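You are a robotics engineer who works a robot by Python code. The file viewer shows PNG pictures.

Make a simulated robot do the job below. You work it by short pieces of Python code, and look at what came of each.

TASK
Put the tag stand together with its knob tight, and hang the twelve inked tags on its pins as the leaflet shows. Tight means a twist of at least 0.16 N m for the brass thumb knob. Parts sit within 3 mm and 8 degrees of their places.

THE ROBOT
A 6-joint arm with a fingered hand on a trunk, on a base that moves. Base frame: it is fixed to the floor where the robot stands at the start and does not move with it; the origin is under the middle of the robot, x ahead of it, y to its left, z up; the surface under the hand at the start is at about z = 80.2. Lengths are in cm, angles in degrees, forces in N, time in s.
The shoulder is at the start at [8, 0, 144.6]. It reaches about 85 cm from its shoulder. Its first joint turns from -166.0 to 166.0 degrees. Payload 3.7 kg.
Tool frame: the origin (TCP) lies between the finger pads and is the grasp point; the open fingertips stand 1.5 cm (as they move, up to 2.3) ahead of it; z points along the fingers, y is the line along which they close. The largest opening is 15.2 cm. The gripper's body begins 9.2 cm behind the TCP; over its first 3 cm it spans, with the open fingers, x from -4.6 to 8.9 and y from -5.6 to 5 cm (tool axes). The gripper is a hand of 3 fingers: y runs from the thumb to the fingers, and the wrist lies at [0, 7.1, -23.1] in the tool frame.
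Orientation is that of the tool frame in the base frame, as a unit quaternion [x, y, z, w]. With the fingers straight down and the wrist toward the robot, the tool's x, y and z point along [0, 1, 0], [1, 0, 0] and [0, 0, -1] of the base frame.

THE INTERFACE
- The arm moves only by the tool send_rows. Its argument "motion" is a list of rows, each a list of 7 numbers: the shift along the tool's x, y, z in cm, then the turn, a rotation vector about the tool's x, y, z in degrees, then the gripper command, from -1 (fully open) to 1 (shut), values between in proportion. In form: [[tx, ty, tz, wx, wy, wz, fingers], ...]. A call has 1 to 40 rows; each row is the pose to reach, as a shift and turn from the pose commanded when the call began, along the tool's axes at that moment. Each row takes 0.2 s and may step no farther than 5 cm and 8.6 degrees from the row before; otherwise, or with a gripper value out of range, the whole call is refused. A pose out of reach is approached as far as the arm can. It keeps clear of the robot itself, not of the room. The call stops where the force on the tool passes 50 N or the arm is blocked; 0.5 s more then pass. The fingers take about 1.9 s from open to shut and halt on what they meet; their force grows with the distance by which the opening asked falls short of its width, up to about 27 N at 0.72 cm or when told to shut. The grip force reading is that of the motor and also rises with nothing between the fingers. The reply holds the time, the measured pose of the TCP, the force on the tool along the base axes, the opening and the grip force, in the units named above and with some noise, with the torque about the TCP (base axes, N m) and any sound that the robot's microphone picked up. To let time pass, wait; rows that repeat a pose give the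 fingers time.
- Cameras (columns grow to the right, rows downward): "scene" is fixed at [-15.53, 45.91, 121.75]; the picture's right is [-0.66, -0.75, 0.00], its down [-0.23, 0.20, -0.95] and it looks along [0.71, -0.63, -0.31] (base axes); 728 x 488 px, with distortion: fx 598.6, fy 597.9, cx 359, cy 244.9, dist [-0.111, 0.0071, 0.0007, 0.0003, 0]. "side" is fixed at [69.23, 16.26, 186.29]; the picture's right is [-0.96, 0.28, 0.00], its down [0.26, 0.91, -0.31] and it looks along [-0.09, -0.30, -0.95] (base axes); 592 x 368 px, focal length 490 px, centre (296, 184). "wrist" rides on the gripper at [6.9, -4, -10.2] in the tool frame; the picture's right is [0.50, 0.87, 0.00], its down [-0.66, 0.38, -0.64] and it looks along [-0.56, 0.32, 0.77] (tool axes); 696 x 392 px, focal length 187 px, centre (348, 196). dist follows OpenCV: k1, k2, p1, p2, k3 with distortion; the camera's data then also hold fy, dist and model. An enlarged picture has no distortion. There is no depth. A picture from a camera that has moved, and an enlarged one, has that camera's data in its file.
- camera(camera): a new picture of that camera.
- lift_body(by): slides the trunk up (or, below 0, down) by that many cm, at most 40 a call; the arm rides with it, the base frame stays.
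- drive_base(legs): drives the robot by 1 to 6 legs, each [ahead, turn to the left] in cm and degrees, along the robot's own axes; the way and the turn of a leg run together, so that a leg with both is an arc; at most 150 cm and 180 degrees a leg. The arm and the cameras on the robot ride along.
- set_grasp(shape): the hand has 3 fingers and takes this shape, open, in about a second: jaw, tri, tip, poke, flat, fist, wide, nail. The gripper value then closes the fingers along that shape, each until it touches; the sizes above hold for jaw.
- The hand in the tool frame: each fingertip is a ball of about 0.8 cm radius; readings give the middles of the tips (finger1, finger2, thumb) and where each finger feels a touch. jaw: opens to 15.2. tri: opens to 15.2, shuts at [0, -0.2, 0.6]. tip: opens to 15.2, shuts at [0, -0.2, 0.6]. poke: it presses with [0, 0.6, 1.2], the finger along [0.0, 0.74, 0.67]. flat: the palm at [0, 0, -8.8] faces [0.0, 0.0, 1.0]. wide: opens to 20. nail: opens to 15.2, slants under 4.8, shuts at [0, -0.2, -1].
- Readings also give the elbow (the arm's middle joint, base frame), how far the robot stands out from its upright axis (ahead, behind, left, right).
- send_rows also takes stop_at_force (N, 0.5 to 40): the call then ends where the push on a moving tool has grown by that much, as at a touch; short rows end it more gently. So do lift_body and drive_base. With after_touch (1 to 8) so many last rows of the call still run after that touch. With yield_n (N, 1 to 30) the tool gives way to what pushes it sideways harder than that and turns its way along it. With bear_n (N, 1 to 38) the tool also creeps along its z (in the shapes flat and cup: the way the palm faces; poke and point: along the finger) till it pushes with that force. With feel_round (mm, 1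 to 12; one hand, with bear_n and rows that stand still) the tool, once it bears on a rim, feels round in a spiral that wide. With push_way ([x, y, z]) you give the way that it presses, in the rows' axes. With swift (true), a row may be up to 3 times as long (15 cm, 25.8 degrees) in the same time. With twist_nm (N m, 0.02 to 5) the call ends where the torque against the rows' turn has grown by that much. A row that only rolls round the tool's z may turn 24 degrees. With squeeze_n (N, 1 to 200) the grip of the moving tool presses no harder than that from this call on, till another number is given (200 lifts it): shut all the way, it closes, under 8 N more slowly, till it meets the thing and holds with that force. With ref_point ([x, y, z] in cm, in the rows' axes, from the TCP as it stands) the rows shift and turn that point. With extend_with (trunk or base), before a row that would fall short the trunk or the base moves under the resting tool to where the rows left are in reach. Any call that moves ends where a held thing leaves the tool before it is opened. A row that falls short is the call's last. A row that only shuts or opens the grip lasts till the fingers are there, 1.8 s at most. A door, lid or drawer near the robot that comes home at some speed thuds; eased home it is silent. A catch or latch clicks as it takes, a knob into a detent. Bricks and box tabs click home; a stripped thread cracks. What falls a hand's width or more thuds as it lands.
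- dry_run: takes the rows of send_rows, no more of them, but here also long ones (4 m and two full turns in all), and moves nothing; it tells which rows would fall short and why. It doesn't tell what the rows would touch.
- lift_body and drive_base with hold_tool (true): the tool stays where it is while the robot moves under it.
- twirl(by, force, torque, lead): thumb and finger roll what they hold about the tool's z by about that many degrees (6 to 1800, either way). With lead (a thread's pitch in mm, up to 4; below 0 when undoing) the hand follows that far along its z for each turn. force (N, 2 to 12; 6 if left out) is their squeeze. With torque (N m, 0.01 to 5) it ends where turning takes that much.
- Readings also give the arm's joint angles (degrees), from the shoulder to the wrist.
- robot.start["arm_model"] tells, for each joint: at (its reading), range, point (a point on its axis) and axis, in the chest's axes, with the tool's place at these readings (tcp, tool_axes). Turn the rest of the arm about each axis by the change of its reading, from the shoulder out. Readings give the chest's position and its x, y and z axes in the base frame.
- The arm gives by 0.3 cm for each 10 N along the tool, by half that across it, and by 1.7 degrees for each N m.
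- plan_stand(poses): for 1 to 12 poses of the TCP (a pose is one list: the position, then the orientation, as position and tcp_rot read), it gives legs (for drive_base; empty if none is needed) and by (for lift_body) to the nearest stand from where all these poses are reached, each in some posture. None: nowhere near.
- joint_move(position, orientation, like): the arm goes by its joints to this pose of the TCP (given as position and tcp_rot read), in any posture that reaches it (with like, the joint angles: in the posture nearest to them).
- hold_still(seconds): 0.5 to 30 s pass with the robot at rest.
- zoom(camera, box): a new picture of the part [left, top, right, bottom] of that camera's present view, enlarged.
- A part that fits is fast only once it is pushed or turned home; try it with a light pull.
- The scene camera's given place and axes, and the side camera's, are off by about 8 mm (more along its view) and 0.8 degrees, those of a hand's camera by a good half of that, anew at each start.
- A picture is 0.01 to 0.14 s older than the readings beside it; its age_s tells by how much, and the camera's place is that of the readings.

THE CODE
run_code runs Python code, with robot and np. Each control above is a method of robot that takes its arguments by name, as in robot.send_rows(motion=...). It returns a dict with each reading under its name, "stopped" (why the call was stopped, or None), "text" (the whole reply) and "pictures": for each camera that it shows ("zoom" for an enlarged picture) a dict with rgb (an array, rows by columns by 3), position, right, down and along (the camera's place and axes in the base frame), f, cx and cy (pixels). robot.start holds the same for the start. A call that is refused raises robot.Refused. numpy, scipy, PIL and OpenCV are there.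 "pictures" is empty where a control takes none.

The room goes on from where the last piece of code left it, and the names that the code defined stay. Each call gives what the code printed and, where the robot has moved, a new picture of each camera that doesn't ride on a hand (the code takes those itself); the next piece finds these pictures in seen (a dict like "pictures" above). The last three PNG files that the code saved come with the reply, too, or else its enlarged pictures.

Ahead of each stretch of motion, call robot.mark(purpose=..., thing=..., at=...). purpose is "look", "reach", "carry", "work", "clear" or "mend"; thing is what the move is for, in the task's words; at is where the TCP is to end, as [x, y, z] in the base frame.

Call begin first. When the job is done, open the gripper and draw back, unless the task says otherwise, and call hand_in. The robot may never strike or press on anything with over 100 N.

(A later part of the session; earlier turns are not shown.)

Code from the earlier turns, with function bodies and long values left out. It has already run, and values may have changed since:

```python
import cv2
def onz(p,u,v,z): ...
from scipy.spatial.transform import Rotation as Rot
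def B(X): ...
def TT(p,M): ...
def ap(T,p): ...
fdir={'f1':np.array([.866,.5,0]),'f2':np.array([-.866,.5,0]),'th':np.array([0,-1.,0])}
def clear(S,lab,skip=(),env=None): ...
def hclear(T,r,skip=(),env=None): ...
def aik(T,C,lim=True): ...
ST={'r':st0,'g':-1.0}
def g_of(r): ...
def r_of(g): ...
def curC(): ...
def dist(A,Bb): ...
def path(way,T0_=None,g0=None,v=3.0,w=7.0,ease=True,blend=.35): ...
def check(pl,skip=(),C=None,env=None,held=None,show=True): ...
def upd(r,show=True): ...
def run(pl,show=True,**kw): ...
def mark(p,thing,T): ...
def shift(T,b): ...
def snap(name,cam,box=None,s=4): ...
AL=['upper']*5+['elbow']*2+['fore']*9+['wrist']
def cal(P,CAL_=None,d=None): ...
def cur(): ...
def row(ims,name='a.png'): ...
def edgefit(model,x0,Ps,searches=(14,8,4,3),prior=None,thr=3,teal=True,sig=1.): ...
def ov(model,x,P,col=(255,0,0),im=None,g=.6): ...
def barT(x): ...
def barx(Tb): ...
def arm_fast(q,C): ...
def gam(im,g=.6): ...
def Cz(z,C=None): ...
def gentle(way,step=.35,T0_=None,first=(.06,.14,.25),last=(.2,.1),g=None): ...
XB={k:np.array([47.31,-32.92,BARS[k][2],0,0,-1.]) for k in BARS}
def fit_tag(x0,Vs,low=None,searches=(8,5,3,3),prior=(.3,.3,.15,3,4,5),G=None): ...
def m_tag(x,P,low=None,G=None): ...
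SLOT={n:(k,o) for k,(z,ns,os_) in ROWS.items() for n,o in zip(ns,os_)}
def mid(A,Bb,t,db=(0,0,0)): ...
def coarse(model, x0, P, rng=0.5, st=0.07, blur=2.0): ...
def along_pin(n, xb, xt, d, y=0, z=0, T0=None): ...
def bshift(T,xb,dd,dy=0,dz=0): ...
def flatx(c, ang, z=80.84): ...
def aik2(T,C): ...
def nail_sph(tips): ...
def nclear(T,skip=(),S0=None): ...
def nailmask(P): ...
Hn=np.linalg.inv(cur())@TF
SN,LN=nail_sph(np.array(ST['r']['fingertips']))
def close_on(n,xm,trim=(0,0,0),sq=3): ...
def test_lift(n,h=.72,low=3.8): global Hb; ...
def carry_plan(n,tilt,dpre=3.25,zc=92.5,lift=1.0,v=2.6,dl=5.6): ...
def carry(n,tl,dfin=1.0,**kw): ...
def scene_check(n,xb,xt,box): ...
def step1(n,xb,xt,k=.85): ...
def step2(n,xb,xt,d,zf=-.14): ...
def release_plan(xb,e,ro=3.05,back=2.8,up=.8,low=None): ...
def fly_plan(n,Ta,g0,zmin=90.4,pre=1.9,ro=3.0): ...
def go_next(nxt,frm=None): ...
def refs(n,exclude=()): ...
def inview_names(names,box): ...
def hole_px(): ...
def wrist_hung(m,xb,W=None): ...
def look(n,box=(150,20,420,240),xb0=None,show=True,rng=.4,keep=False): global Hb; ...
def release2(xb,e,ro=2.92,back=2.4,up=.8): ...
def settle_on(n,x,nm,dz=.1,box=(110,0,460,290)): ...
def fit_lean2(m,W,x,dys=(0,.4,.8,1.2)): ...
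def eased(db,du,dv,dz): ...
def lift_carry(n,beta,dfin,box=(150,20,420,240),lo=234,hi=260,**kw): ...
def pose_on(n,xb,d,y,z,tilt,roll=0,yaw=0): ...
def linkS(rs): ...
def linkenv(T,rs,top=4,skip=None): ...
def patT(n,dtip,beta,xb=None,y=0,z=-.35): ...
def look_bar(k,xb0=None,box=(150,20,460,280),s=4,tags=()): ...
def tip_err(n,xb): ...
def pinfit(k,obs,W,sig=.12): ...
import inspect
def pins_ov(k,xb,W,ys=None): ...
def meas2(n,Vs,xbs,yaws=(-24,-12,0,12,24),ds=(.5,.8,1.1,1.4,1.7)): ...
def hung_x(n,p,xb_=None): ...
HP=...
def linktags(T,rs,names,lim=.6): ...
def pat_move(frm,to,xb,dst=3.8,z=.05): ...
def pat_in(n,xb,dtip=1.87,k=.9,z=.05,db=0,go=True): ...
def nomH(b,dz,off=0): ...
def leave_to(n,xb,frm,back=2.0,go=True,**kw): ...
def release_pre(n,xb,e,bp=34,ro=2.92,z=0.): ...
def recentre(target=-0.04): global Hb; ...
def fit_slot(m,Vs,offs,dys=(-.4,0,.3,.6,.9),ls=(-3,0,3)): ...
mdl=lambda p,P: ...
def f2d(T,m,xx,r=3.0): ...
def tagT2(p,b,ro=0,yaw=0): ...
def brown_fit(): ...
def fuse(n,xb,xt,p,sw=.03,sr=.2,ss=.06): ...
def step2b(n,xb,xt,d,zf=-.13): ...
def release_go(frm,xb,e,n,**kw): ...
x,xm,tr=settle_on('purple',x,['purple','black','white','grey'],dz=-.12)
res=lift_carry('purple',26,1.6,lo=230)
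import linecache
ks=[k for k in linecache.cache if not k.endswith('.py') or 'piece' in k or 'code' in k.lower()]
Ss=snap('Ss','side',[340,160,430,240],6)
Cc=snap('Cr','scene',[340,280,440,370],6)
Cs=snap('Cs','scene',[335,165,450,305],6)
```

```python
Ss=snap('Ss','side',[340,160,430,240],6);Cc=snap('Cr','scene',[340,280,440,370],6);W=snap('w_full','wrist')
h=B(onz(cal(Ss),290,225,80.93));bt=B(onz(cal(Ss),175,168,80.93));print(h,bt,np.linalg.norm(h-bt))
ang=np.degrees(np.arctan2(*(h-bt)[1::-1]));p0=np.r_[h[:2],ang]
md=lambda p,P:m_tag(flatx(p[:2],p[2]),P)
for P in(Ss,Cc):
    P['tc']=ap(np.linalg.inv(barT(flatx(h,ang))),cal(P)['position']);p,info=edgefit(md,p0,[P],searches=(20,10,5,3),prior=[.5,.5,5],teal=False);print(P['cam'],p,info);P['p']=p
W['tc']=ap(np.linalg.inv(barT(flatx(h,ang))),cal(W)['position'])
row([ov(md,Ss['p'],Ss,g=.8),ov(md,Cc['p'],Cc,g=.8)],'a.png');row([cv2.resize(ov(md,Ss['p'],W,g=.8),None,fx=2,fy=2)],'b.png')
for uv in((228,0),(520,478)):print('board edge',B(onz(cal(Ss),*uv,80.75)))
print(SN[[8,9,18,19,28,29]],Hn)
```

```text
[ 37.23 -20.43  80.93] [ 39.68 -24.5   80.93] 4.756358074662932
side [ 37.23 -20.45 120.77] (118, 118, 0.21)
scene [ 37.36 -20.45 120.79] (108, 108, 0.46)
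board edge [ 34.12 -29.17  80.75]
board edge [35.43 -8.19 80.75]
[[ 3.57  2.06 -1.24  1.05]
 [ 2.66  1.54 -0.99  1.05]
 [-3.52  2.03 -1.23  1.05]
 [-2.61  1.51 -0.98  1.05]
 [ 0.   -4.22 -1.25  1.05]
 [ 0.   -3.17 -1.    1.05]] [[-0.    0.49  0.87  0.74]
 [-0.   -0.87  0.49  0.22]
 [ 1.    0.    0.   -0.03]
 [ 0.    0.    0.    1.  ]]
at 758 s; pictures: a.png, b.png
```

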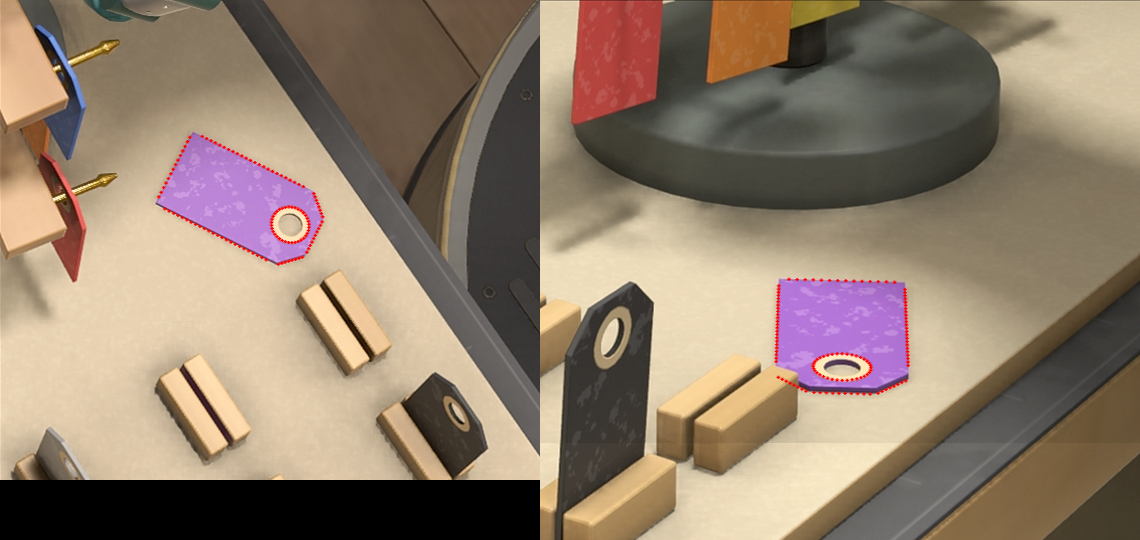

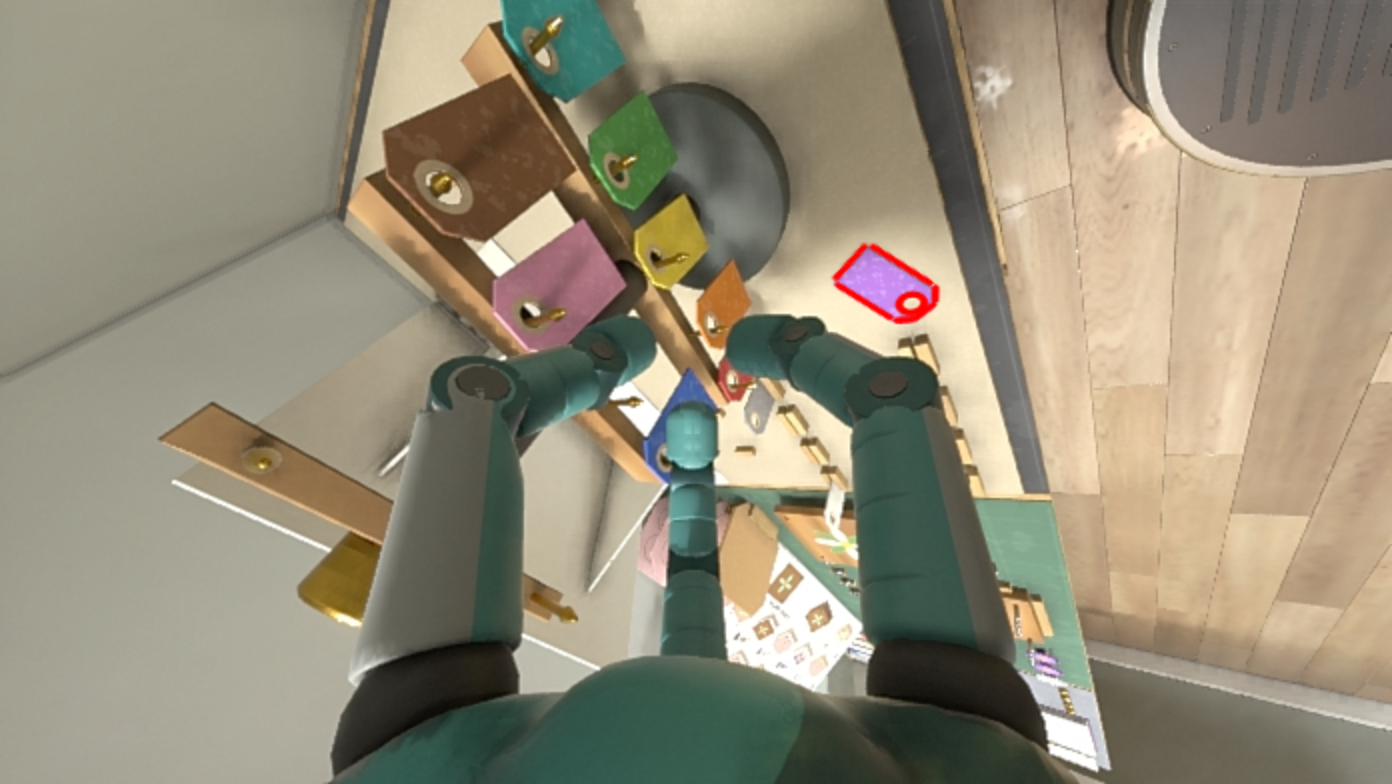

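```python
XF=flatx([37.3,-20.4],120.8);TF=barT(XF)
def ntips(r,z=-1.0):return np.array([np.r_[e[:2]*r,z] for e in fdir.values()])
S31,LN=nail_sph(ntips(3.1));S25,_=nail_sph(ntips(2.3))
def nailH(fx,off=.72,turn=0):
    e=Rot.from_euler('z',turn,degrees=True).apply(fdir[fx]);zt=np.array([0,0,1.]);A=np.c_[zt,np.cross(e,zt),e];return TT(e*off+[0,0,-.03],A)
def hangN(n,H,d,pitch,roll_,xb=None,dz=0,yaw=0):
    k,o=SLOT[n];Tt=barT(XB[k] if xb is None else xb)@TT(np.array([-1.095-d,o,-.5+dz]),Rot.from_euler('xyz',[roll_,pitch,yaw],degrees=True).as_matrix());return Tt@np.linalg.inv(H)
C=curC()
for fx in('f1','th','f2'):
    for turn in(-10,0,10):
        H=nailH(fx,turn=turn);T=TF@np.linalg.inv(H);qs=aik2(T,C);print(fx,turn,'pick',qs,nclear(T,('table',),S31)[:4])
    H=nailH(fx)
    for zc in(142.75,):
      for pitch in(8,16):
        for roll_ in(-30,-15,0,15,30):
            T2=hangN('purple',H,1.2,pitch,roll_);qs=aik2(T2,Cz(zc))
            if qs:
                S,sc=arm_fast(qs[0],Cz(zc));print('    ',zc,pitch,roll_,qs,nclear(T2,(),S25)[:3],clear(S,AL)[:1],round(sc,1))
            else:print('    ',zc,pitch,roll_,'none',aik(T2,Cz(zc),lim=False))
```

```text
f1 -10 pick [array([  9.,  30.,  42., -34., -94., -56.])] [(-0.73, 'hbrown', 'f19'), (0.3, 'red', 'f24'), (1.32, 'pL4', 'f21'), (2.07, 'black', 'f14')]
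f1 0 pick [array([  8.,  27.,  48., -37., -91., -65.])] [(-0.23, 'hbrown', 'f19'), (0.73, 'red', 'f24'), (1.88, 'pL4', 'f21'), (2.08, 'hpurple', 'f27')]
f1 10 pick [array([  8.,  24.,  54., -39., -87., -74.])] [(0.31, 'hbrown', 'f19'), (1.19, 'hpurple', 'f27'), (1.84, 'red', 'f24'), (2.37, 'pL4', 'palm')]
     142.75 8 -30 [array([ 44.,   6.,  84.,  46., -70., -31.])] [(-0.74, 'pM1', 'f27'), (0.34, 'pM2', 'f19'), (0.75, 'pink', 'f29')] [(16.1, 'pS0', 'wrist')] 10.3
     142.75 8 -15 [array([ 46.,   8.,  79.,  56., -75., -26.])] [(0.35, 'pM1', 'f28'), (0.39, 'pM2', 'f19'), (0.88, 'pink', 'f29')] [(15.84, 'wall', 'wrist')] 10.4
     142.75 8 0 [array([ 47.,   9.,  74.,  66., -78., -21.])] [(0.43, 'pM2', 'f19'), (1.01, 'blue', 'th9'), (1.09, 'pink', 'f29')] [(15.3, 'wall', 'wrist')] 10.5
     142.75 8 15 [array([ 48.,  10.,  68.,  76., -80., -16.])] [(0.35, 'pM3', 'th8'), (0.39, 'pM2', 'f19'), (0.81, 'blue', 'th9')] [(14.98, 'wall', 'wrist')] 10.6
     142.75 8 30 [array([ 49.,  11.,  62.,  86., -82., -10.])] [(-0.74, 'pM3', 'th7'), (0.34, 'pM2', 'f19'), (0.67, 'blue', 'th9')] [(14.81, 'wall', 'wrist')] 10.6
     142.75 16 -30 [array([ 43.,   7.,  88.,  38., -79., -22.])] [(-0.77, 'pM1', 'f27'), (0.43, 'pM2', 'f19'), (0.81, 'pink', 'f29')] [(15.45, 'pS0', 'wrist')] 10.4
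     142.75 16 -15 [array([ 45.,   8.,  84.,  48., -81., -15.])] [(0.2, 'pM1', 'f28'), (0.48, 'pM2', 'f19'), (0.84, 'pS2', 'f15')] [(15.5, 'pS0', 'wrist')] 10.4
     142.75 16 0 [array([ 46.,   9.,  80.,  58., -82.,  -9.])] [(0.52, 'pM2', 'f19'), (1.08, 'barM', 'f19'), (1.18, 'pM1', 'f28')] [(15.3, 'wall', 'wrist')] 10.5
     142.75 16 15 [array([ 47.,  10.,  76.,  69., -83.,  -3.])] [(0.2, 'pM3', 'th8'), (0.48, 'pM2', 'f19'), (0.52, 'pS1', 'f15')] [(14.64, 'wall', 'wrist')] 10.6
     142.75 16 30 [array([ 48.,  10.,  72.,  79., -82.,   4.])] [(-0.77, 'pM3', 'th7'), (0.43, 'pM2', 'f19'), (0.71, 'spP', 'f17')] [(14.56, 'wall', 'wrist')] 10.6
th -10 pick [array([ 24.,  37.,  30.,  27., -97.,  40.])] [(-0.73, 'hbrown', 'th9'), (0.3, 'red', 'f14'), (1.24, 'pS2', 'neck'), (1.32, 'pL4', 'f11')]
th 0 pick [array([ 23.,  43.,  16.,  22., -93.,  30.])] [(-0.23, 'hbrown', 'th9'), (0.73, 'red', 'f14'), (0.78, 'pS2', 'neck'), (1.52, 'pM3', 'neck')]
th 10 pick [] [(0.31, 'hbrown', 'th9'), (0.57, 'pS2', 'neck'), (1.19, 'hpurple', 'f17'), (1.2, 'pM3', 'neck')]
     142.75 8 -30 [array([ 46.,  14.,  42., 127., -84.,  14.])] [(-0.74, 'pM1', 'f17'), (0.34, 'pM2', 'th9'), (0.75, 'pink', 'f19')] [(12.61, 'table', 'wrist')] 11.0
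     142.75 8 -15 [array([ 44.,  13.,  43., 138., -80.,  22.])] [(0.35, 'pM1', 'f18'), (0.39, 'pM2', 'th9'), (0.88, 'pink', 'f19')] [(12.2, 'table', 'wrist')] 11.0
     142.75 8 0 [array([ 40.,  10.,  46., 150., -74.,  30.])] [(0.43, 'pM2', 'th9'), (1.01, 'blue', 'f29'), (1.09, 'pink', 'f19')] [(11.71, 'table', 'wrist')] 10.8
     142.75 8 15 [array([ 37.,   7.,  51., 161., -66.,  36.])] [(0.35, 'pM3', 'f28'), (0.39, 'pM2', 'th9'), (0.81, 'blue', 'f29')] [(11.85, 'table', 'wrist')] 10.5
     142.75 8 30 none [ 33.62   4.53  56.6  172.21 -55.7   41.16]
     142.75 16 -30 [array([ 46.,   9.,  60., 120., -72.,  28.])] [(-0.77, 'pM1', 'f17'), (0.43, 'pM2', 'th9'), (0.81, 'pink', 'f19')] [(15.43, 'table', 'wrist')] 10.5
     142.75 16 -15 [array([ 44.,   7.,  60., 130., -66.,  34.])] [(0.2, 'pM1', 'f18'), (0.48, 'pM2', 'th9'), (0.84, 'pS2', 'th5')] [(14.77, 'table', 'wrist')] 10.4
     142.75 16 0 [array([ 41.,   5.,  63., 141., -58.,  39.])] [(0.52, 'pM2', 'th9'), (1.08, 'barM', 'th9'), (1.18, 'pM1', 'f18')] [(14.66, 'table', 'wrist')] 10.2
     142.75 16 15 [array([ 37.,   2.,  66., 153., -49.,  43.]), array([  37.,    2.,   66.,  -27.,   49., -137.])] [(0.2, 'pM3', 'f28'), (0.48, 'pM2', 'th9'), (0.52, 'pS1', 'th5')] [(14.48, 'table', 'wrist')] 9.9
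     142.75 16 30 [array([  34.,    0.,   70.,  -13.,   39., -137.])] [(-0.77, 'pM3', 'f27'), (0.43, 'pM2', 'th9'), (0.71, 'spP', 'th7')] [(14.87, 'table', 'wrist')] 9.7
f2 -10 pick [array([ 19.,   8.,  77.,   9., -46., 165.])] [(-0.73, 'hbrown', 'f29'), (0.3, 'red', 'th4'), (1.32, 'pL4', 'th1'), (1.78, 'pL3', 'cam')]
f2 0 pick [array([ 21.,   9.,  76.,  19., -49., 150.]), array([  21.,    9.,   76., -161.,   49.,  -30.])] [(-0.23, 'hbrown', 'f29'), (0.67, 'pL3', 'cam'), (0.73, 'red', 'th4'), (0.99, 'orange', 'cam')]
f2 10 pick [array([ 23.,  10.,  75.,  27., -53., 136.]), array([  23.,   10.,   75., -153.,   53.,  -44.])] [(0.15, 'orange', 'cam'), (0.2, 'pL3', 'cam'), (0.31, 'hbrown', 'f29'), (0.44, 'blue', 'cam')]
     142.75 8 -30 [array([  27.,   -2.,   80., -108.,  -19.,   16.]), array([  27.,   -2.,   80.,   72.,   19., -164.])] [(-0.74, 'pM1', 'th7'), (0.34, 'pM2', 'f29'), (0.75, 'pink', 'th9')] [(16.68, 'table', 'wrist')] 9.5
     142.75 8 -15 [array([ 27.,  -3.,  84., -66., -19., -13.]), array([ 27.,  -3.,  84., 114.,  19., 167.])] [(0.35, 'pM1', 'th8'), (0.39, 'pM2', 'f29'), (0.88, 'pink', 'th9')] [(17.52, 'pM3', 'wrist')] 9.4
     142.75 8 0 [array([ 28.,  -3.,  88., -34., -25., -33.]), array([ 28.,  -3.,  88., 146.,  25., 147.])] [(0.43, 'pM2', 'f29'), (1.01, 'blue', 'f19'), (1.09, 'pink', 'th9')] [(17.47, 'pS2', 'wrist')] 9.4
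     142.75 8 15 [array([ 30.,  -2.,  91., -13., -33., -41.])] [(0.35, 'pM3', 'f18'), (0.39, 'pM2', 'f29'), (0.81, 'blue', 'f19')] [(16.81, 'pS2', 'wrist')] 9.5
     142.75 8 30 [array([ 32.,  -1.,  92.,   1., -42., -43.])] [(-0.74, 'pM3', 'f17'), (0.34, 'pM2', 'f29'), (0.67, 'blue', 'f19')] [(16.52, 'pS2', 'wrist')] 9.6
     142.75 16 -30 [array([ 27.,  -3.,  87., -69., -20., -28.]), array([ 27.,  -3.,  87., 111.,  20., 152.])] [(-0.77, 'pM1', 'th7'), (0.43, 'pM2', 'f29'), (0.81, 'pink', 'th9')] [(17.46, 'pM3', 'wrist')] 9.4
     142.75 16 -15 [array([ 27.,  -3.,  91., -43., -28., -41.]), array([ 27.,  -3.,  91., 137.,  28., 139.])] [(0.2, 'pM1', 'th8'), (0.48, 'pM2', 'f29'), (0.84, 'pS2', 'f25')] [(17.09, 'pS2', 'wrist')] 9.4
     142.75 16 0 [array([ 27.,  -2.,  94., -27., -38., -45.]), array([ 27.,  -2.,  94., 153.,  38., 135.])] [(0.52, 'pM2', 'f29'), (1.08, 'barM', 'f29'), (1.18, 'pM1', 'th8')] [(16.33, 'pS2', 'wrist')] 9.5
     142.75 16 15 [array([ 29.,  -1.,  96., -14., -47., -45.])] [(0.2, 'pM3', 'f18'), (0.48, 'pM2', 'f29'), (0.52, 'pS1', 'f25')] [(16.07, 'pS2', 'wrist')] 9.6
     142.75 16 30 [array([ 31.,   0.,  97.,  -3., -55., -42.])] [(-0.77, 'pM3', 'f17'), (0.43, 'pM2', 'f29'), (0.71, 'spP', 'f27')] [(16.0, 'pS2', 'wrist')] 9.7
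at 758 s; pictures: none, as the robot has not moved
```

```python
for uv in((338,270),(297,291),(391,346)):print('block corner',B(onz(cal(Ss),*uv,81.95)))
Hn=nailH('f1',turn=9);Tpk=TF@np.linalg.inv(Hn);print(B(Tpk[:3,3]),[B(ap(Tpk,t)).round(2) for t in ntips(3.1)],[ap(np.linalg.inv(Hn),t).round(2) for t in ntips(3.1)])
for du in(0,-1,-2):
  for z in(90,91.5):
    T=Tpk.copy();T[2,3]=z;T=shift(T,[du,0,0]);print(du,z,min(hclear(T,r_)[0] for r_ in(2.3,4,5.5,7,8.4)),aik2(T,curC()))
Ta=Tpk.copy();Ta[2,3]=91.;Ta=shift(Ta,[-1.,0,0])
w1=mid(cur(),Ta,.12);w1=bshift(w1,XB['M'],1.6,0,0)
w2=shift(mid(cur(),Ta,.55),[-1.3,0,0])
pl=path([(w1,g_of(2.6)),(w2,g_of(3.5)),(Ta,g_of(5))],v=2.6,w=7);o,bad=check(pl);print([linkenv(T,[r_of(g)]*3,1,skip=())[0] for T,g in pl])
```

```text
block corner [ 37.03 -17.91  81.95]
block corner [ 38.78 -18.02  81.95]
block corner [ 37.01 -14.54  81.95]
[ 37.67 -21.02  80.81] [array([ 35.68, -18.64,  81.81]), array([ 40.72, -20.49,  81.81]), array([ 36.6 , -23.93,  81.81])] [array([-0.97,  0.48,  2.34]), array([-0.97, -2.89, -1.83]), array([-0.97,  2.41, -2.67])]
0 90 (1.54, 'red', 'f29') [array([   8.,   21.,   78.,  -41., -105.,  -87.])]
0 91.5 (1.61, 'red', 'f29') [array([   8.,   21.,   81.,  -41., -107.,  -89.])]
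-1 90 (1.87, 'red', 'f29') [array([   8.,   19.,   81.,  -41., -106.,  -88.])]
-1 91.5 (1.92, 'red', 'f29') [array([   8.,   19.,   84.,  -41., -108.,  -90.])]
-2 90 (2.46, 'red', 'f29') [array([   8.,   18.,   84.,  -41., -106.,  -89.])]
-2 91.5 (2.51, 'red', 'f29') [array([   8.,   18.,   87.,  -42., -109.,  -91.])]
rows 9 unreach [] clear [(1.07, 'pM3', 'f2', 0), (1.63, 'pM1', 'th', 0), (1.75, 'pM2', 'th', 0), (2.79, 'pL4', 'f2', 6), (3.75, 'blue', 'f2', 2)]
  qmin [   8.    5.   83.  -42. -107. -125.] qmax [ 23.  19. 107. -26. -62. -89.] maxstep [3. 3. 5. 5. 7. 6.]
[(0.96, 'pM3', 'f2m'), (1.67, 'pM3', 'f2m'), (1.94, 'pM3', 'f2m'), (2.5, 'pM3', 'f2m'), (3.08, 'pM3', 'f2m'), (3.38, 'pL4', 'f2t'), (3.09, 'pL4', 'f2t'), (3.11, 'pL4', 'f2t'), (3.16, 'pL4', 'f2t')]
at 758 s; pictures: none, as the robot has not moved
```

```python
def nailH2(turn,y,z):
    H=nailH('f1',0,turn);H[:3,3]-=H[:3,:3]@np.array([0,y,z]);return H
Hn=nailH2(6,.12,-.82);Tpk=TF@np.linalg.inv(Hn);print([ap(np.linalg.inv(Hn),t).round(2) for t in ntips(3.1)],nclear(Tpk,('table',),S31)[:4])
Ta=Tpk.copy();Ta[2,3]=90.5;Ta=shift(Ta,[-1.3,0,0]);print(min(hclear(Ta,r_)[0] for r_ in(2.3,4,5.5,7,8.4)))
w1=bshift(mid(cur(),Ta,.12),XB['M'],1.6,0,0);w2=shift(mid(cur(),Ta,.55),[-1.3,0,0])
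pl=path([(w1,g_of(2.6)),(w2,g_of(3.5)),(Ta,g_of(5))],v=2.6,w=7);o,bad=check(pl)
if not bad and o[0][0]>.8:
    mark('mend','purple tag',Tpk);r=run(pl)
    r=upd(robot.set_grasp(shape='nail'));ST['g']=-1.;print(r['fingertips'])
    Tb_=shift(Tpk,[0,0,3.0])
    pl=path([(shift(Ta,[.2,0,-.6]),g_of(4.6)),(shift(Tb_,[-.2,0,2.5]),g_of(3.1)),(Tb_,g_of(3.1))],v=2.0,w=5);pl+=[pl[-1]]*2
    o,bad=check(pl);print([nclear(T,(),nail_sph(ntips(r_of(g)))[0])[0] for T,g in pl[3:]])
    if not bad and o[0][0]>.6:
        r=run(pl,squeeze_n=4);print(r['fingertips'])
W=snap('w_nail','wrist',[230,90,460,260],4);Cc=snap('Cs','scene',[340,250,460,360],6)
row([gam(W['rgb'],.8),gam(Cc['rgb'],.8)])
```

```text
[array([-0.97,  0.44,  2.26]), array([-0.97, -2.71, -2.08]), array([-0.97,  2.63, -2.64])] [(0.23, 'hbrown', 'f19'), (1.27, 'red', 'f24'), (1.69, 'hpurple', 'f27'), (2.22, 'pL4', 'f21')]
(1.55, 'red', 'f29')
rows 10 unreach [] clear [(1.03, 'pM3', 'f2', 0), (1.54, 'pM1', 'th', 0), (1.71, 'pM2', 'th', 0), (2.65, 'pL4', 'f2', 7), (3.77, 'red', 'f2', 9)]
  qmin [   8.    5.   82.  -42. -108. -125.] qmax [ 23.  19. 107. -26. -61. -87.] maxstep [3. 3. 5. 5. 7. 6.]
t 760.7 B [ 36.22 -21.22  90.57] F [-0.22 -0.04 -0.2 ] open 8.31 gf 0.0 q [8.2, 19.2, 0.0, 82.7, -41.1, -108.5, -86.7] zc 142.75 ["joints allow a turn about the tool's z of: [10.0, -80.0]", 'stops so far: 1']
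t 761.6 B [ 36.23 -21.26  90.59] F [ 0.25  0.55 -0.8 ] open 14.68 gf 0.1 q [8.2, 19.2, 0.0, 82.7, -41.1, -108.4, -86.8] zc 142.75 ['stops so far: 1']
[[7.13, 4.16, 0.5], [-7.33, 4.23, 0.74], [-0.05, -8.33, 0.7]]
rows 12 unreach [] clear [(0.62, 'hbrown', 'f1', 9), (1.21, 'table', 'f1', 9), (1.77, 'red', 'f2', 0), (1.86, 'pL4', 'f2', 7), (2.43, 'barL', 'f2', 0)]
  qmin [   8.   19.   62.  -41. -108.  -87.] qmax [  8.  23.  82. -39. -95. -75.] maxstep [0. 1. 6. 1. 3. 3.]
[(2.01, 'red', 'f27'), (2.34, 'pL4', 'f27'), (2.11, 'pL4', 'f27'), (1.9, 'pL4', 'f26'), (1.4, 'red', 'f24'), (1.3, 'red', 'f24'), (1.27, 'red', 'f24'), (1.27, 'red', 'f24'), (1.27, 'red', 'f24')]
t 764.9 B [ 37.77 -21.05  83.83] F [-0.1   0.03 -0.5 ] open 4.71 gf 0.1 q [7.8, 23.0, 0.0, 62.2, -38.7, -95.8, -75.5] zc 142.75 ['mean force: [-0.11, 0.02, -0.17]', "joints allow a turn about the tool's z of: [260.0, -90.0]", 'stops so far: 1']
[[2.67, 1.53, -1.04], [-2.5, 1.52, -1.03], [0.03, -3.02, -0.84]]
at 765 s; pictures: scene, side, a.png
```

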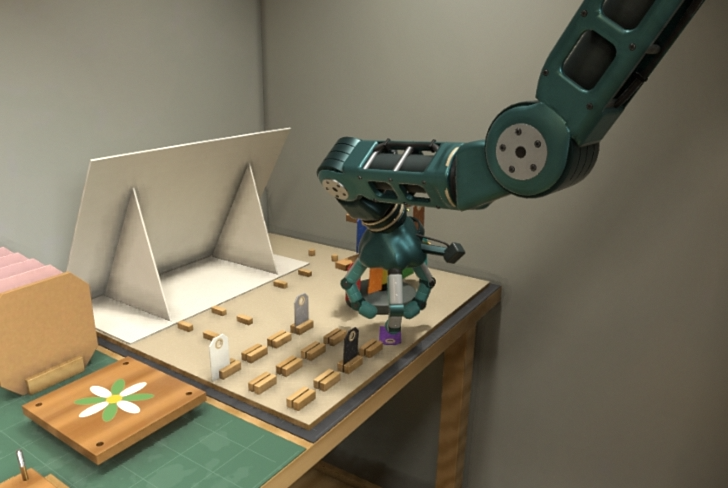

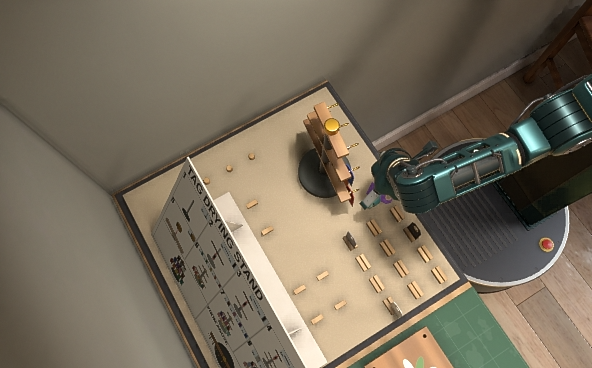

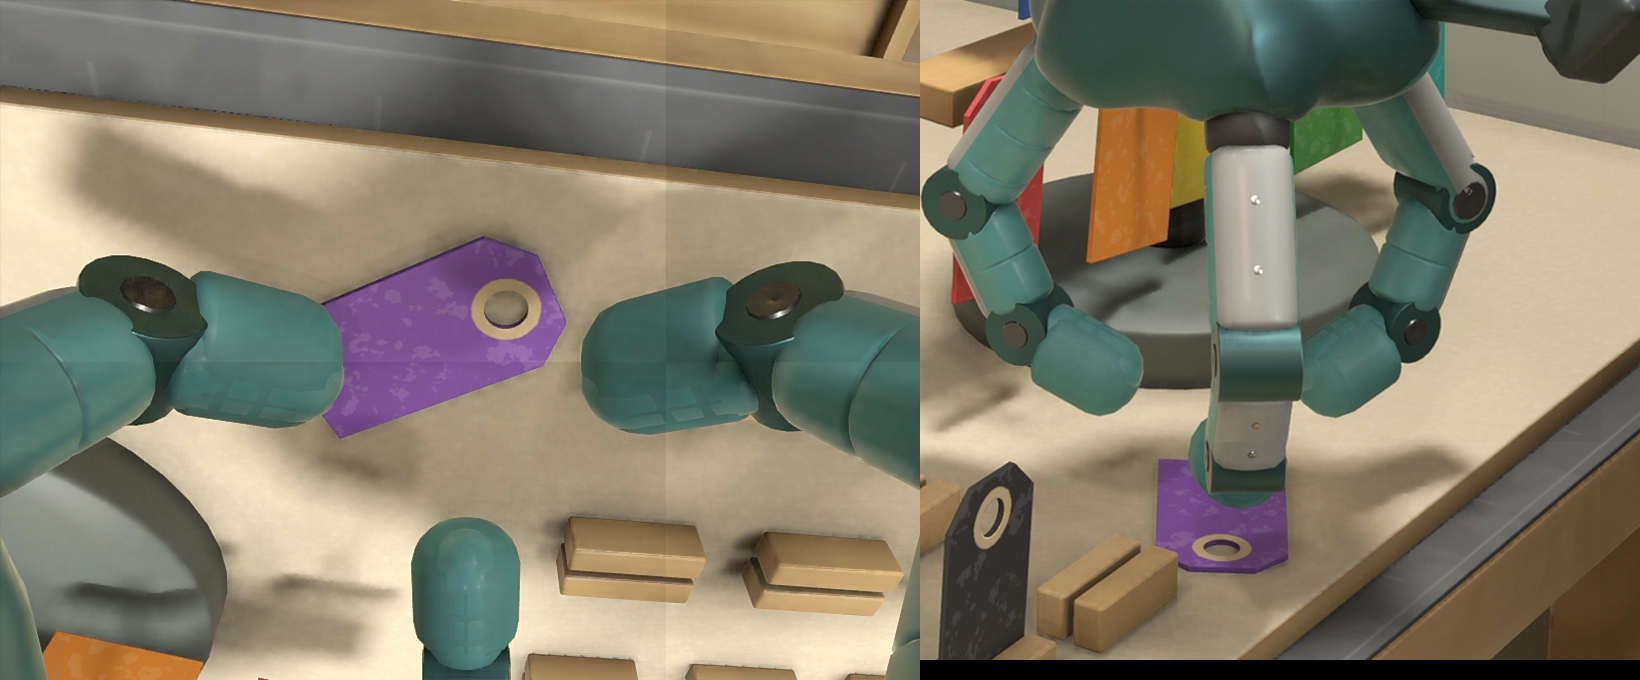

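```python
tips=np.array(ST['r']['fingertips']);SN,LN=nail_sph(tips);nailmask(W)
W['tc']=ap(np.linalg.inv(TF),cal(W)['position'])
mdz=lambda p,P:m_tag(flatx(p[:2],p[2],p[3]),P)
p,info=edgefit(mdz,np.r_[37.3,-20.4,120.8,80.84],[W],searches=(16,8,5,3),prior=[.5,.5,3,.08],teal=False);print(p,info)
row([ov(mdz,p,W,g=.8)],'b.png')
TF=barT(flatx(p[:2],p[2],p[3]));Tpk=TF@np.linalg.inv(Hn);print(B(Tpk[:3,3])-B(cur()[:3,3]),dist(Tpk,cur()))
if info[0]>60 and np.hypot(*(B(Tpk[:3,3])-B(cur()[:3,3]))[:2])<.5:
    Ta=shift(Tpk,[0,0,1.3]);Tb_=shift(Tpk,[0,0,-.5])
    pl=gentle([Ta],step=.6,first=(.2,.4),last=(.35,))+gentle([Tb_],T0_=Ta,step=.15,first=(.25,.2),last=())
    r=run(pl,stop_at_force=2.5);print(r.get('touch'),r['fingertips'])
    W=snap('w_nail2','wrist',[250,120,440,270],5);Cc=snap('Cs','scene',[340,290,440,365],6)
    tips=np.array(ST['r']['fingertips']);SN,LN=nail_sph(tips);nailmask(W);W['tc']=ap(np.linalg.inv(TF),cal(W)['position'])
    p,info=edgefit(mdz,p,[W],searches=(16,8,5,3),prior=[.5,.5,3,.3],teal=False);print(p,info)
    TF=barT(flatx(p[:2],p[2],p[3]));H1=np.linalg.inv(cur())@TF;print(H1[:3,3],[ap(np.linalg.inv(H1),t).round(2) for t in tips])
    row([ov(mdz,p,W,g=.8),gam(Cc['rgb'],.8)])
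```

```text
[ 37.31 -20.28 120.95  80.96] (98, 99, 0.31)
[-0.2   0.02 -2.98] (np.float64(2.9864356088166186), np.float64(0.2026181394185014))
t 768.3 B [ 37.6  -21.35  81.  ] F [0.38 0.62 0.4 ] open 4.77 gf 0.0 q [7.8, 24.7, 0.0, 52.5, -38.5, -89.6, -70.6] zc 142.75 ['touch: [-, -, [0.02, -3.06, -0.2]]', "joints allow a turn about the tool's z of: [50.0, -90.0]", 'stops so far: 1', "stopped in row 15: the force on the tool changed by as much as was asked; the commanded pose now lies on the row's line, as far along as the tool got"]
[None, None, [0.02, -3.06, -0.2]] [[2.73, 1.64, -0.94], [-2.76, 1.53, -1.05], [-0.04, -3.1, -0.95]]
[ 37.21 -20.32 120.79  81.01] (92, 100, 0.41)
[ 0.66  0.61 -0.06] [array([-0.88,  0.38,  2.28]), array([-0.99, -2.75, -2.23]), array([-0.9 ,  2.59, -2.74])]
at 769 s; pictures: scene, side, b.png, a.png
```

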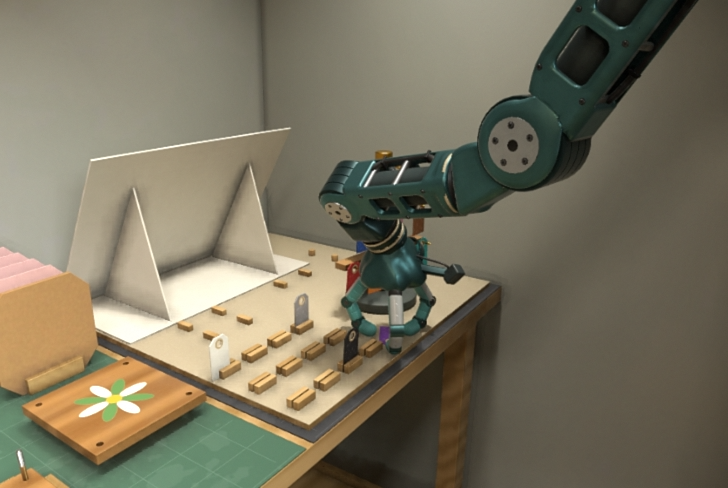

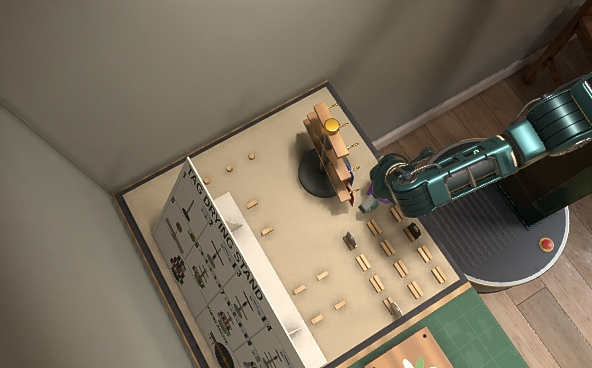

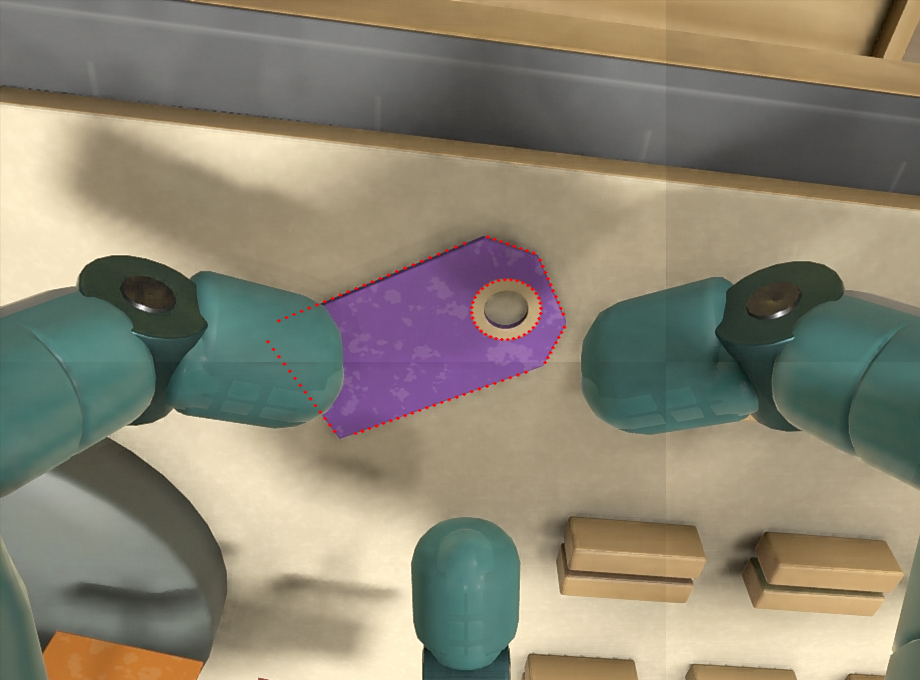

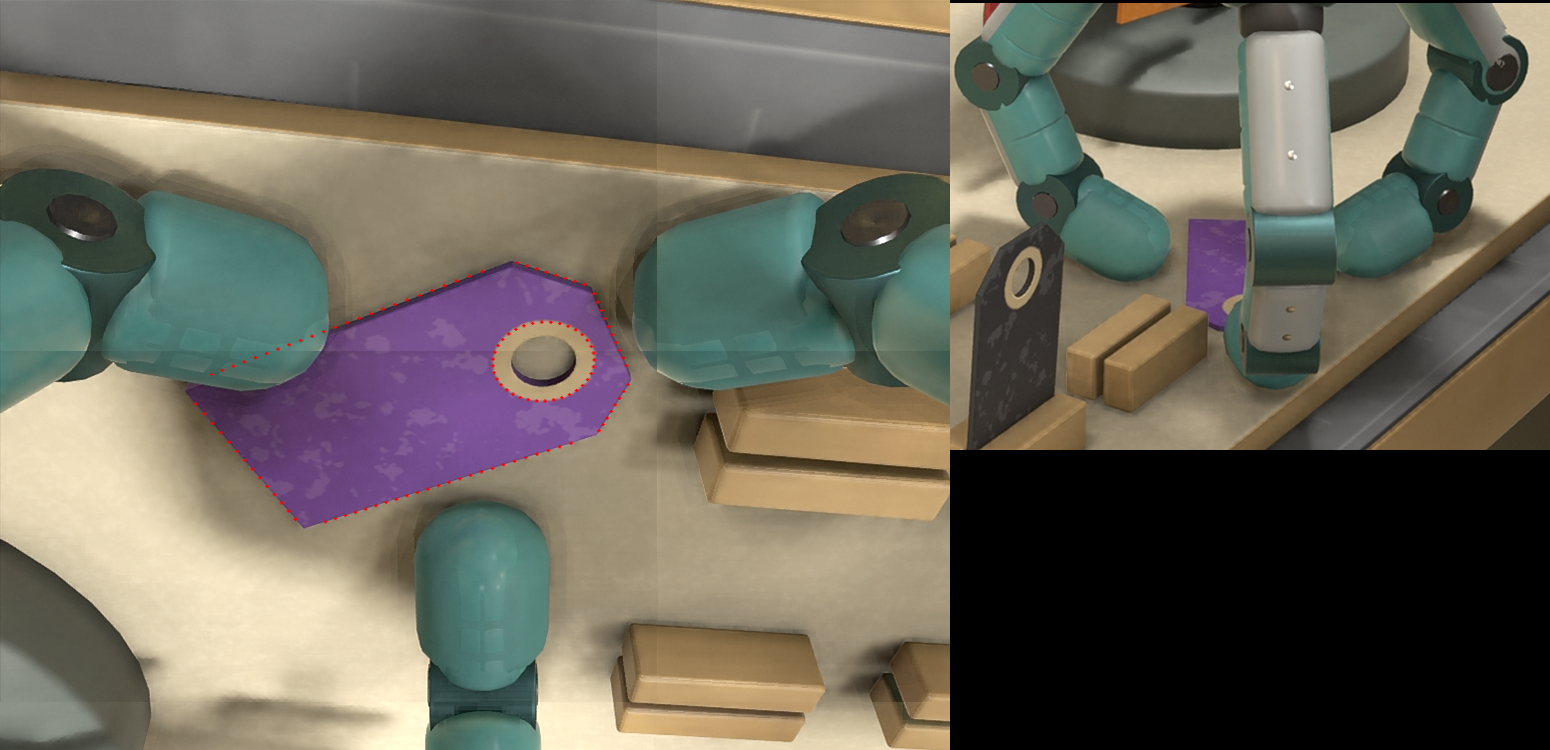

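```python
r=upd(robot.send_rows(motion=[[0,0,0,0,0,0,ST['g']]]*4,bear_n=3));print(r.get('touch'),r['fingertips'])
t=r.get('touch') or []
if sum(a is not None for a in t)>=2:
    r=upd(robot.send_rows(motion=[[0,0,0,0,0,0,1.0]]*3,bear_n=3,squeeze_n=5));ST['g']=1.0;print(r.get('touch'),r['fingertips'])
W=snap('w_nail3','wrist',[250,120,440,270],5);Cc=snap('Cs','scene',[340,290,440,365],6)
row([gam(W['rgb'],.8),gam(Cc['rgb'],.8)])
```

```text
t 769.6 B [ 37.52 -21.19  80.93] F [-0.2  -0.36  2.7 ] open 4.76 gf 0.2 q [7.7, 24.6, 0.0, 52.6, -38.5, -89.6, -70.5] zc 142.75 ['mean force: [-0.23, -0.19, 2.7]', 'touch: [[2.15, 1.35, -0.23], [-2.22, 1.42, -0.09], [-0.07, -3.12, -0.17]]', "joints allow a turn about the tool's z of: [50.0, -90.0]", 'stops so far: 1']
[[2.15, 1.35, -0.23], [-2.22, 1.42, -0.09], [-0.07, -3.12, -0.17]] [[2.73, 1.64, -0.94], [-2.76, 1.53, -1.05], [-0.04, -3.1, -0.95]]
t 770.8 B [ 37.5  -21.15  80.91] F [0.68 0.23 2.1 ] open 3.55 gf 4.4 q [7.7, 24.6, 0.0, 52.6, -38.5, -89.5, -70.5] zc 142.75 ['mean force: [-0.21, 0.13, 3.01]', 'touch: [[1.64, 0.42, -0.42], [-2.15, 0.85, -0.29], [-0.31, -2.3, -0.28]]', "joints allow a turn about the tool's z of: [50.0, -90.0]", 'stops so far: 1']
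[[1.64, 0.42, -0.42], [-2.15, 0.85, -0.29], [-0.31, -2.3, -0.28]] [[1.89, 1.11, -1.04], [-2.34, 1.34, -0.96], [-0.03, -2.76, -1.02]]
at 771 s; pictures: scene, side, a.png
```

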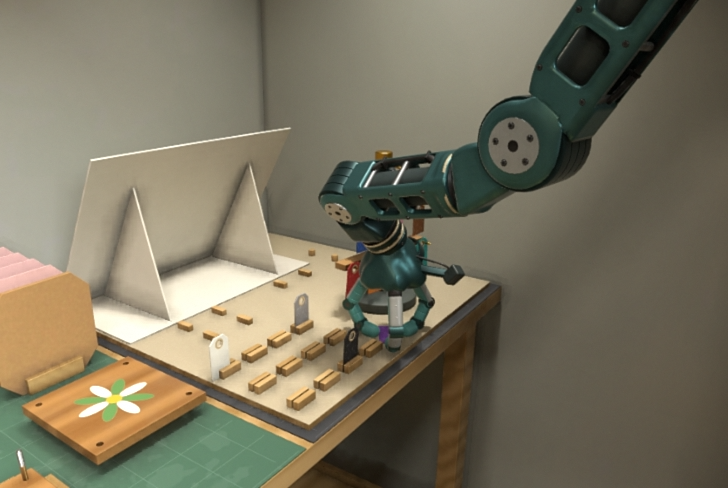

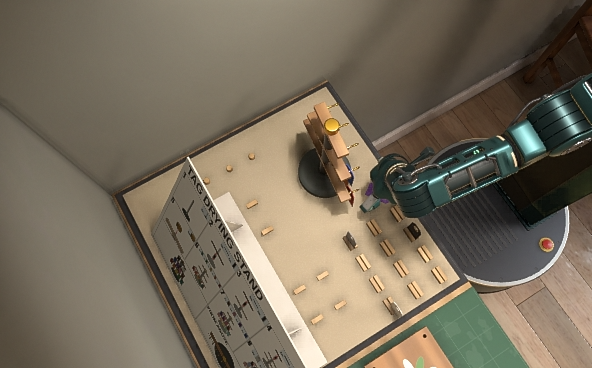

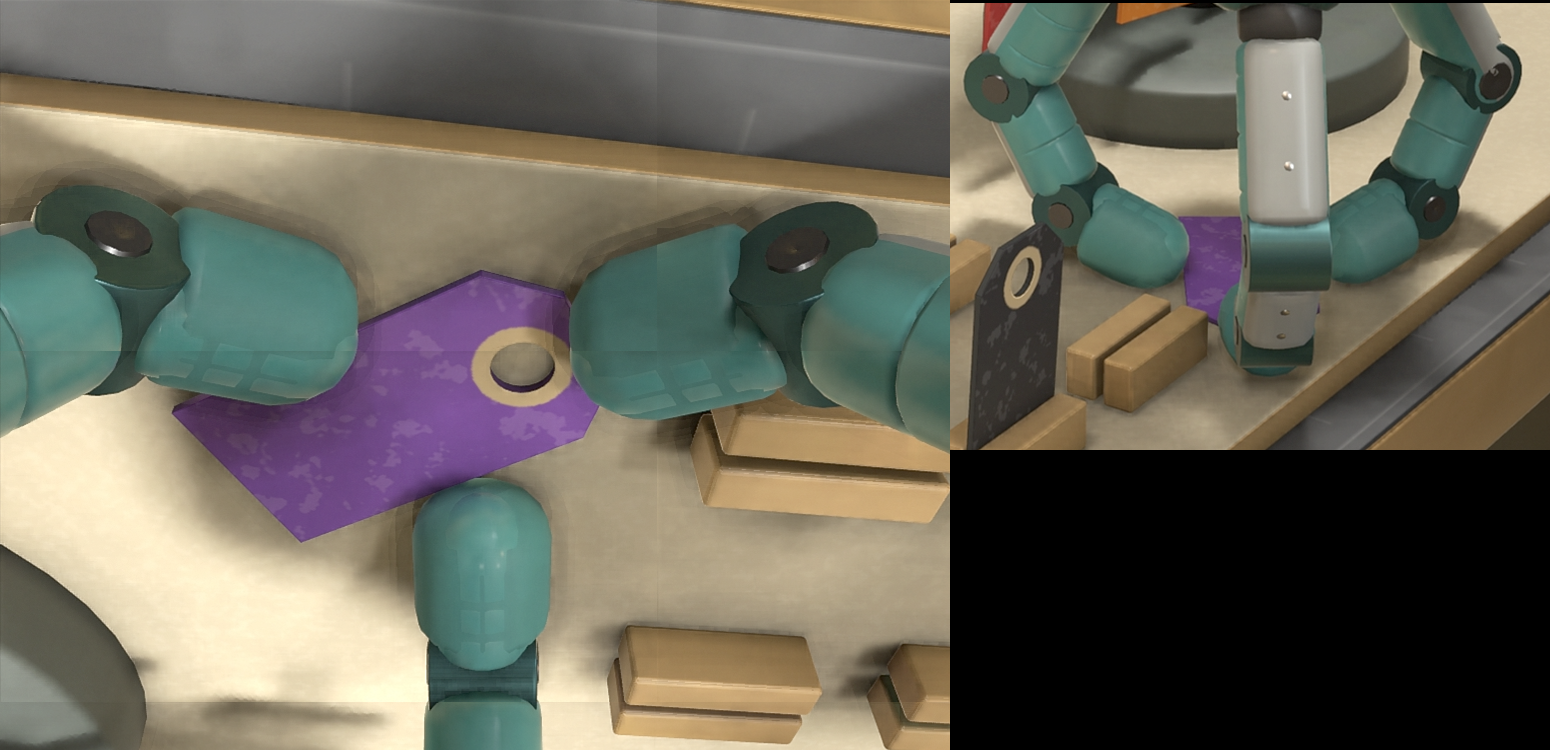

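```python
r=upd(robot.send_rows(motion=[[0,0,-z,0,0,0,1.0] for z in(.4,1.0,1.3,1.3)]));print(r.get('touch'),r['fingertips'])
W=snap('w_nail4','wrist',[250,120,440,270],5);Cc=snap('Cs','scene',[340,280,440,365],6)
tips=np.array(ST['r']['fingertips']);SN,LN=nail_sph(tips);nailmask(W)
x0=barx(cur()@H1@TT(np.array([-.25,0,-.3]),Rot.from_euler('x',3,degrees=True).as_matrix()));W['tc']=ap(np.linalg.inv(barT(x0)),cal(W)['position'])
best=None
for a in(-5,0,5):
    x1,_=coarse(lambda x,P:m_tag(x,P),barx(barT(x0)@TT(np.zeros(3),Rot.from_euler('x',a,degrees=True).as_matrix())),W,.35,.05,blur=1.2)
    c_=fit_tag(x1,[W],prior=(.2,.2,.2,3,3,3),searches=(10,6,3))
    if best is None or c_[1][0]>best[1][0]:best=c_
xt,info=best;Hb=np.linalg.inv(cur())@barT(xt);print(Hb,info)
print([ap(np.linalg.inv(Hb),np.array(t)).round(2) for t in (ST['r'].get('touch') or []) if t],[ap(np.linalg.inv(Hb),t).round(2) for t in tips])
row([ov(lambda x,P:m_tag(x,P),xt,W,g=.8),gam(Cc['rgb'],.8)])
```

```text
t 772.0 B [ 37.6  -21.09  82.26] F [0.73 0.01 0.5 ] open 3.32 gf 5.0 q [7.8, 23.3, 0.0, 57.8, -38.6, -92.6, -73.0] zc 142.75 ['touch: [[1.61, 0.41, -0.28], [-2.15, 0.62, -0.23], [-0.5, -2.08, -0.24]]', "joints allow a turn about the tool's z of: [110.0, -90.0]", 'stops so far: 1']
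[[1.61, 0.41, -0.28], [-2.15, 0.62, -0.23], [-0.5, -2.08, -0.24]] [[1.89, 1.11, -1.04], [-2.34, 1.34, -0.96], [-0.03, -2.72, -0.86]]
[[ 0.01  0.53  0.85  0.41]
 [ 0.01 -0.85  0.53  0.38]
 [ 1.    0.01 -0.02 -0.04]
 [ 0.    0.    0.    1.  ]] (65, 65, 0.46)
[array([-0.23,  0.61,  1.04]), array([-0.21, -1.55, -2.04]), array([-0.24,  1.61, -2.06])] [array([-0.97,  0.16,  1.66]), array([-0.93, -2.27, -1.81]), array([-0.87,  2.4 , -1.99])]
at 772 s; pictures: scene, side, a.png
```

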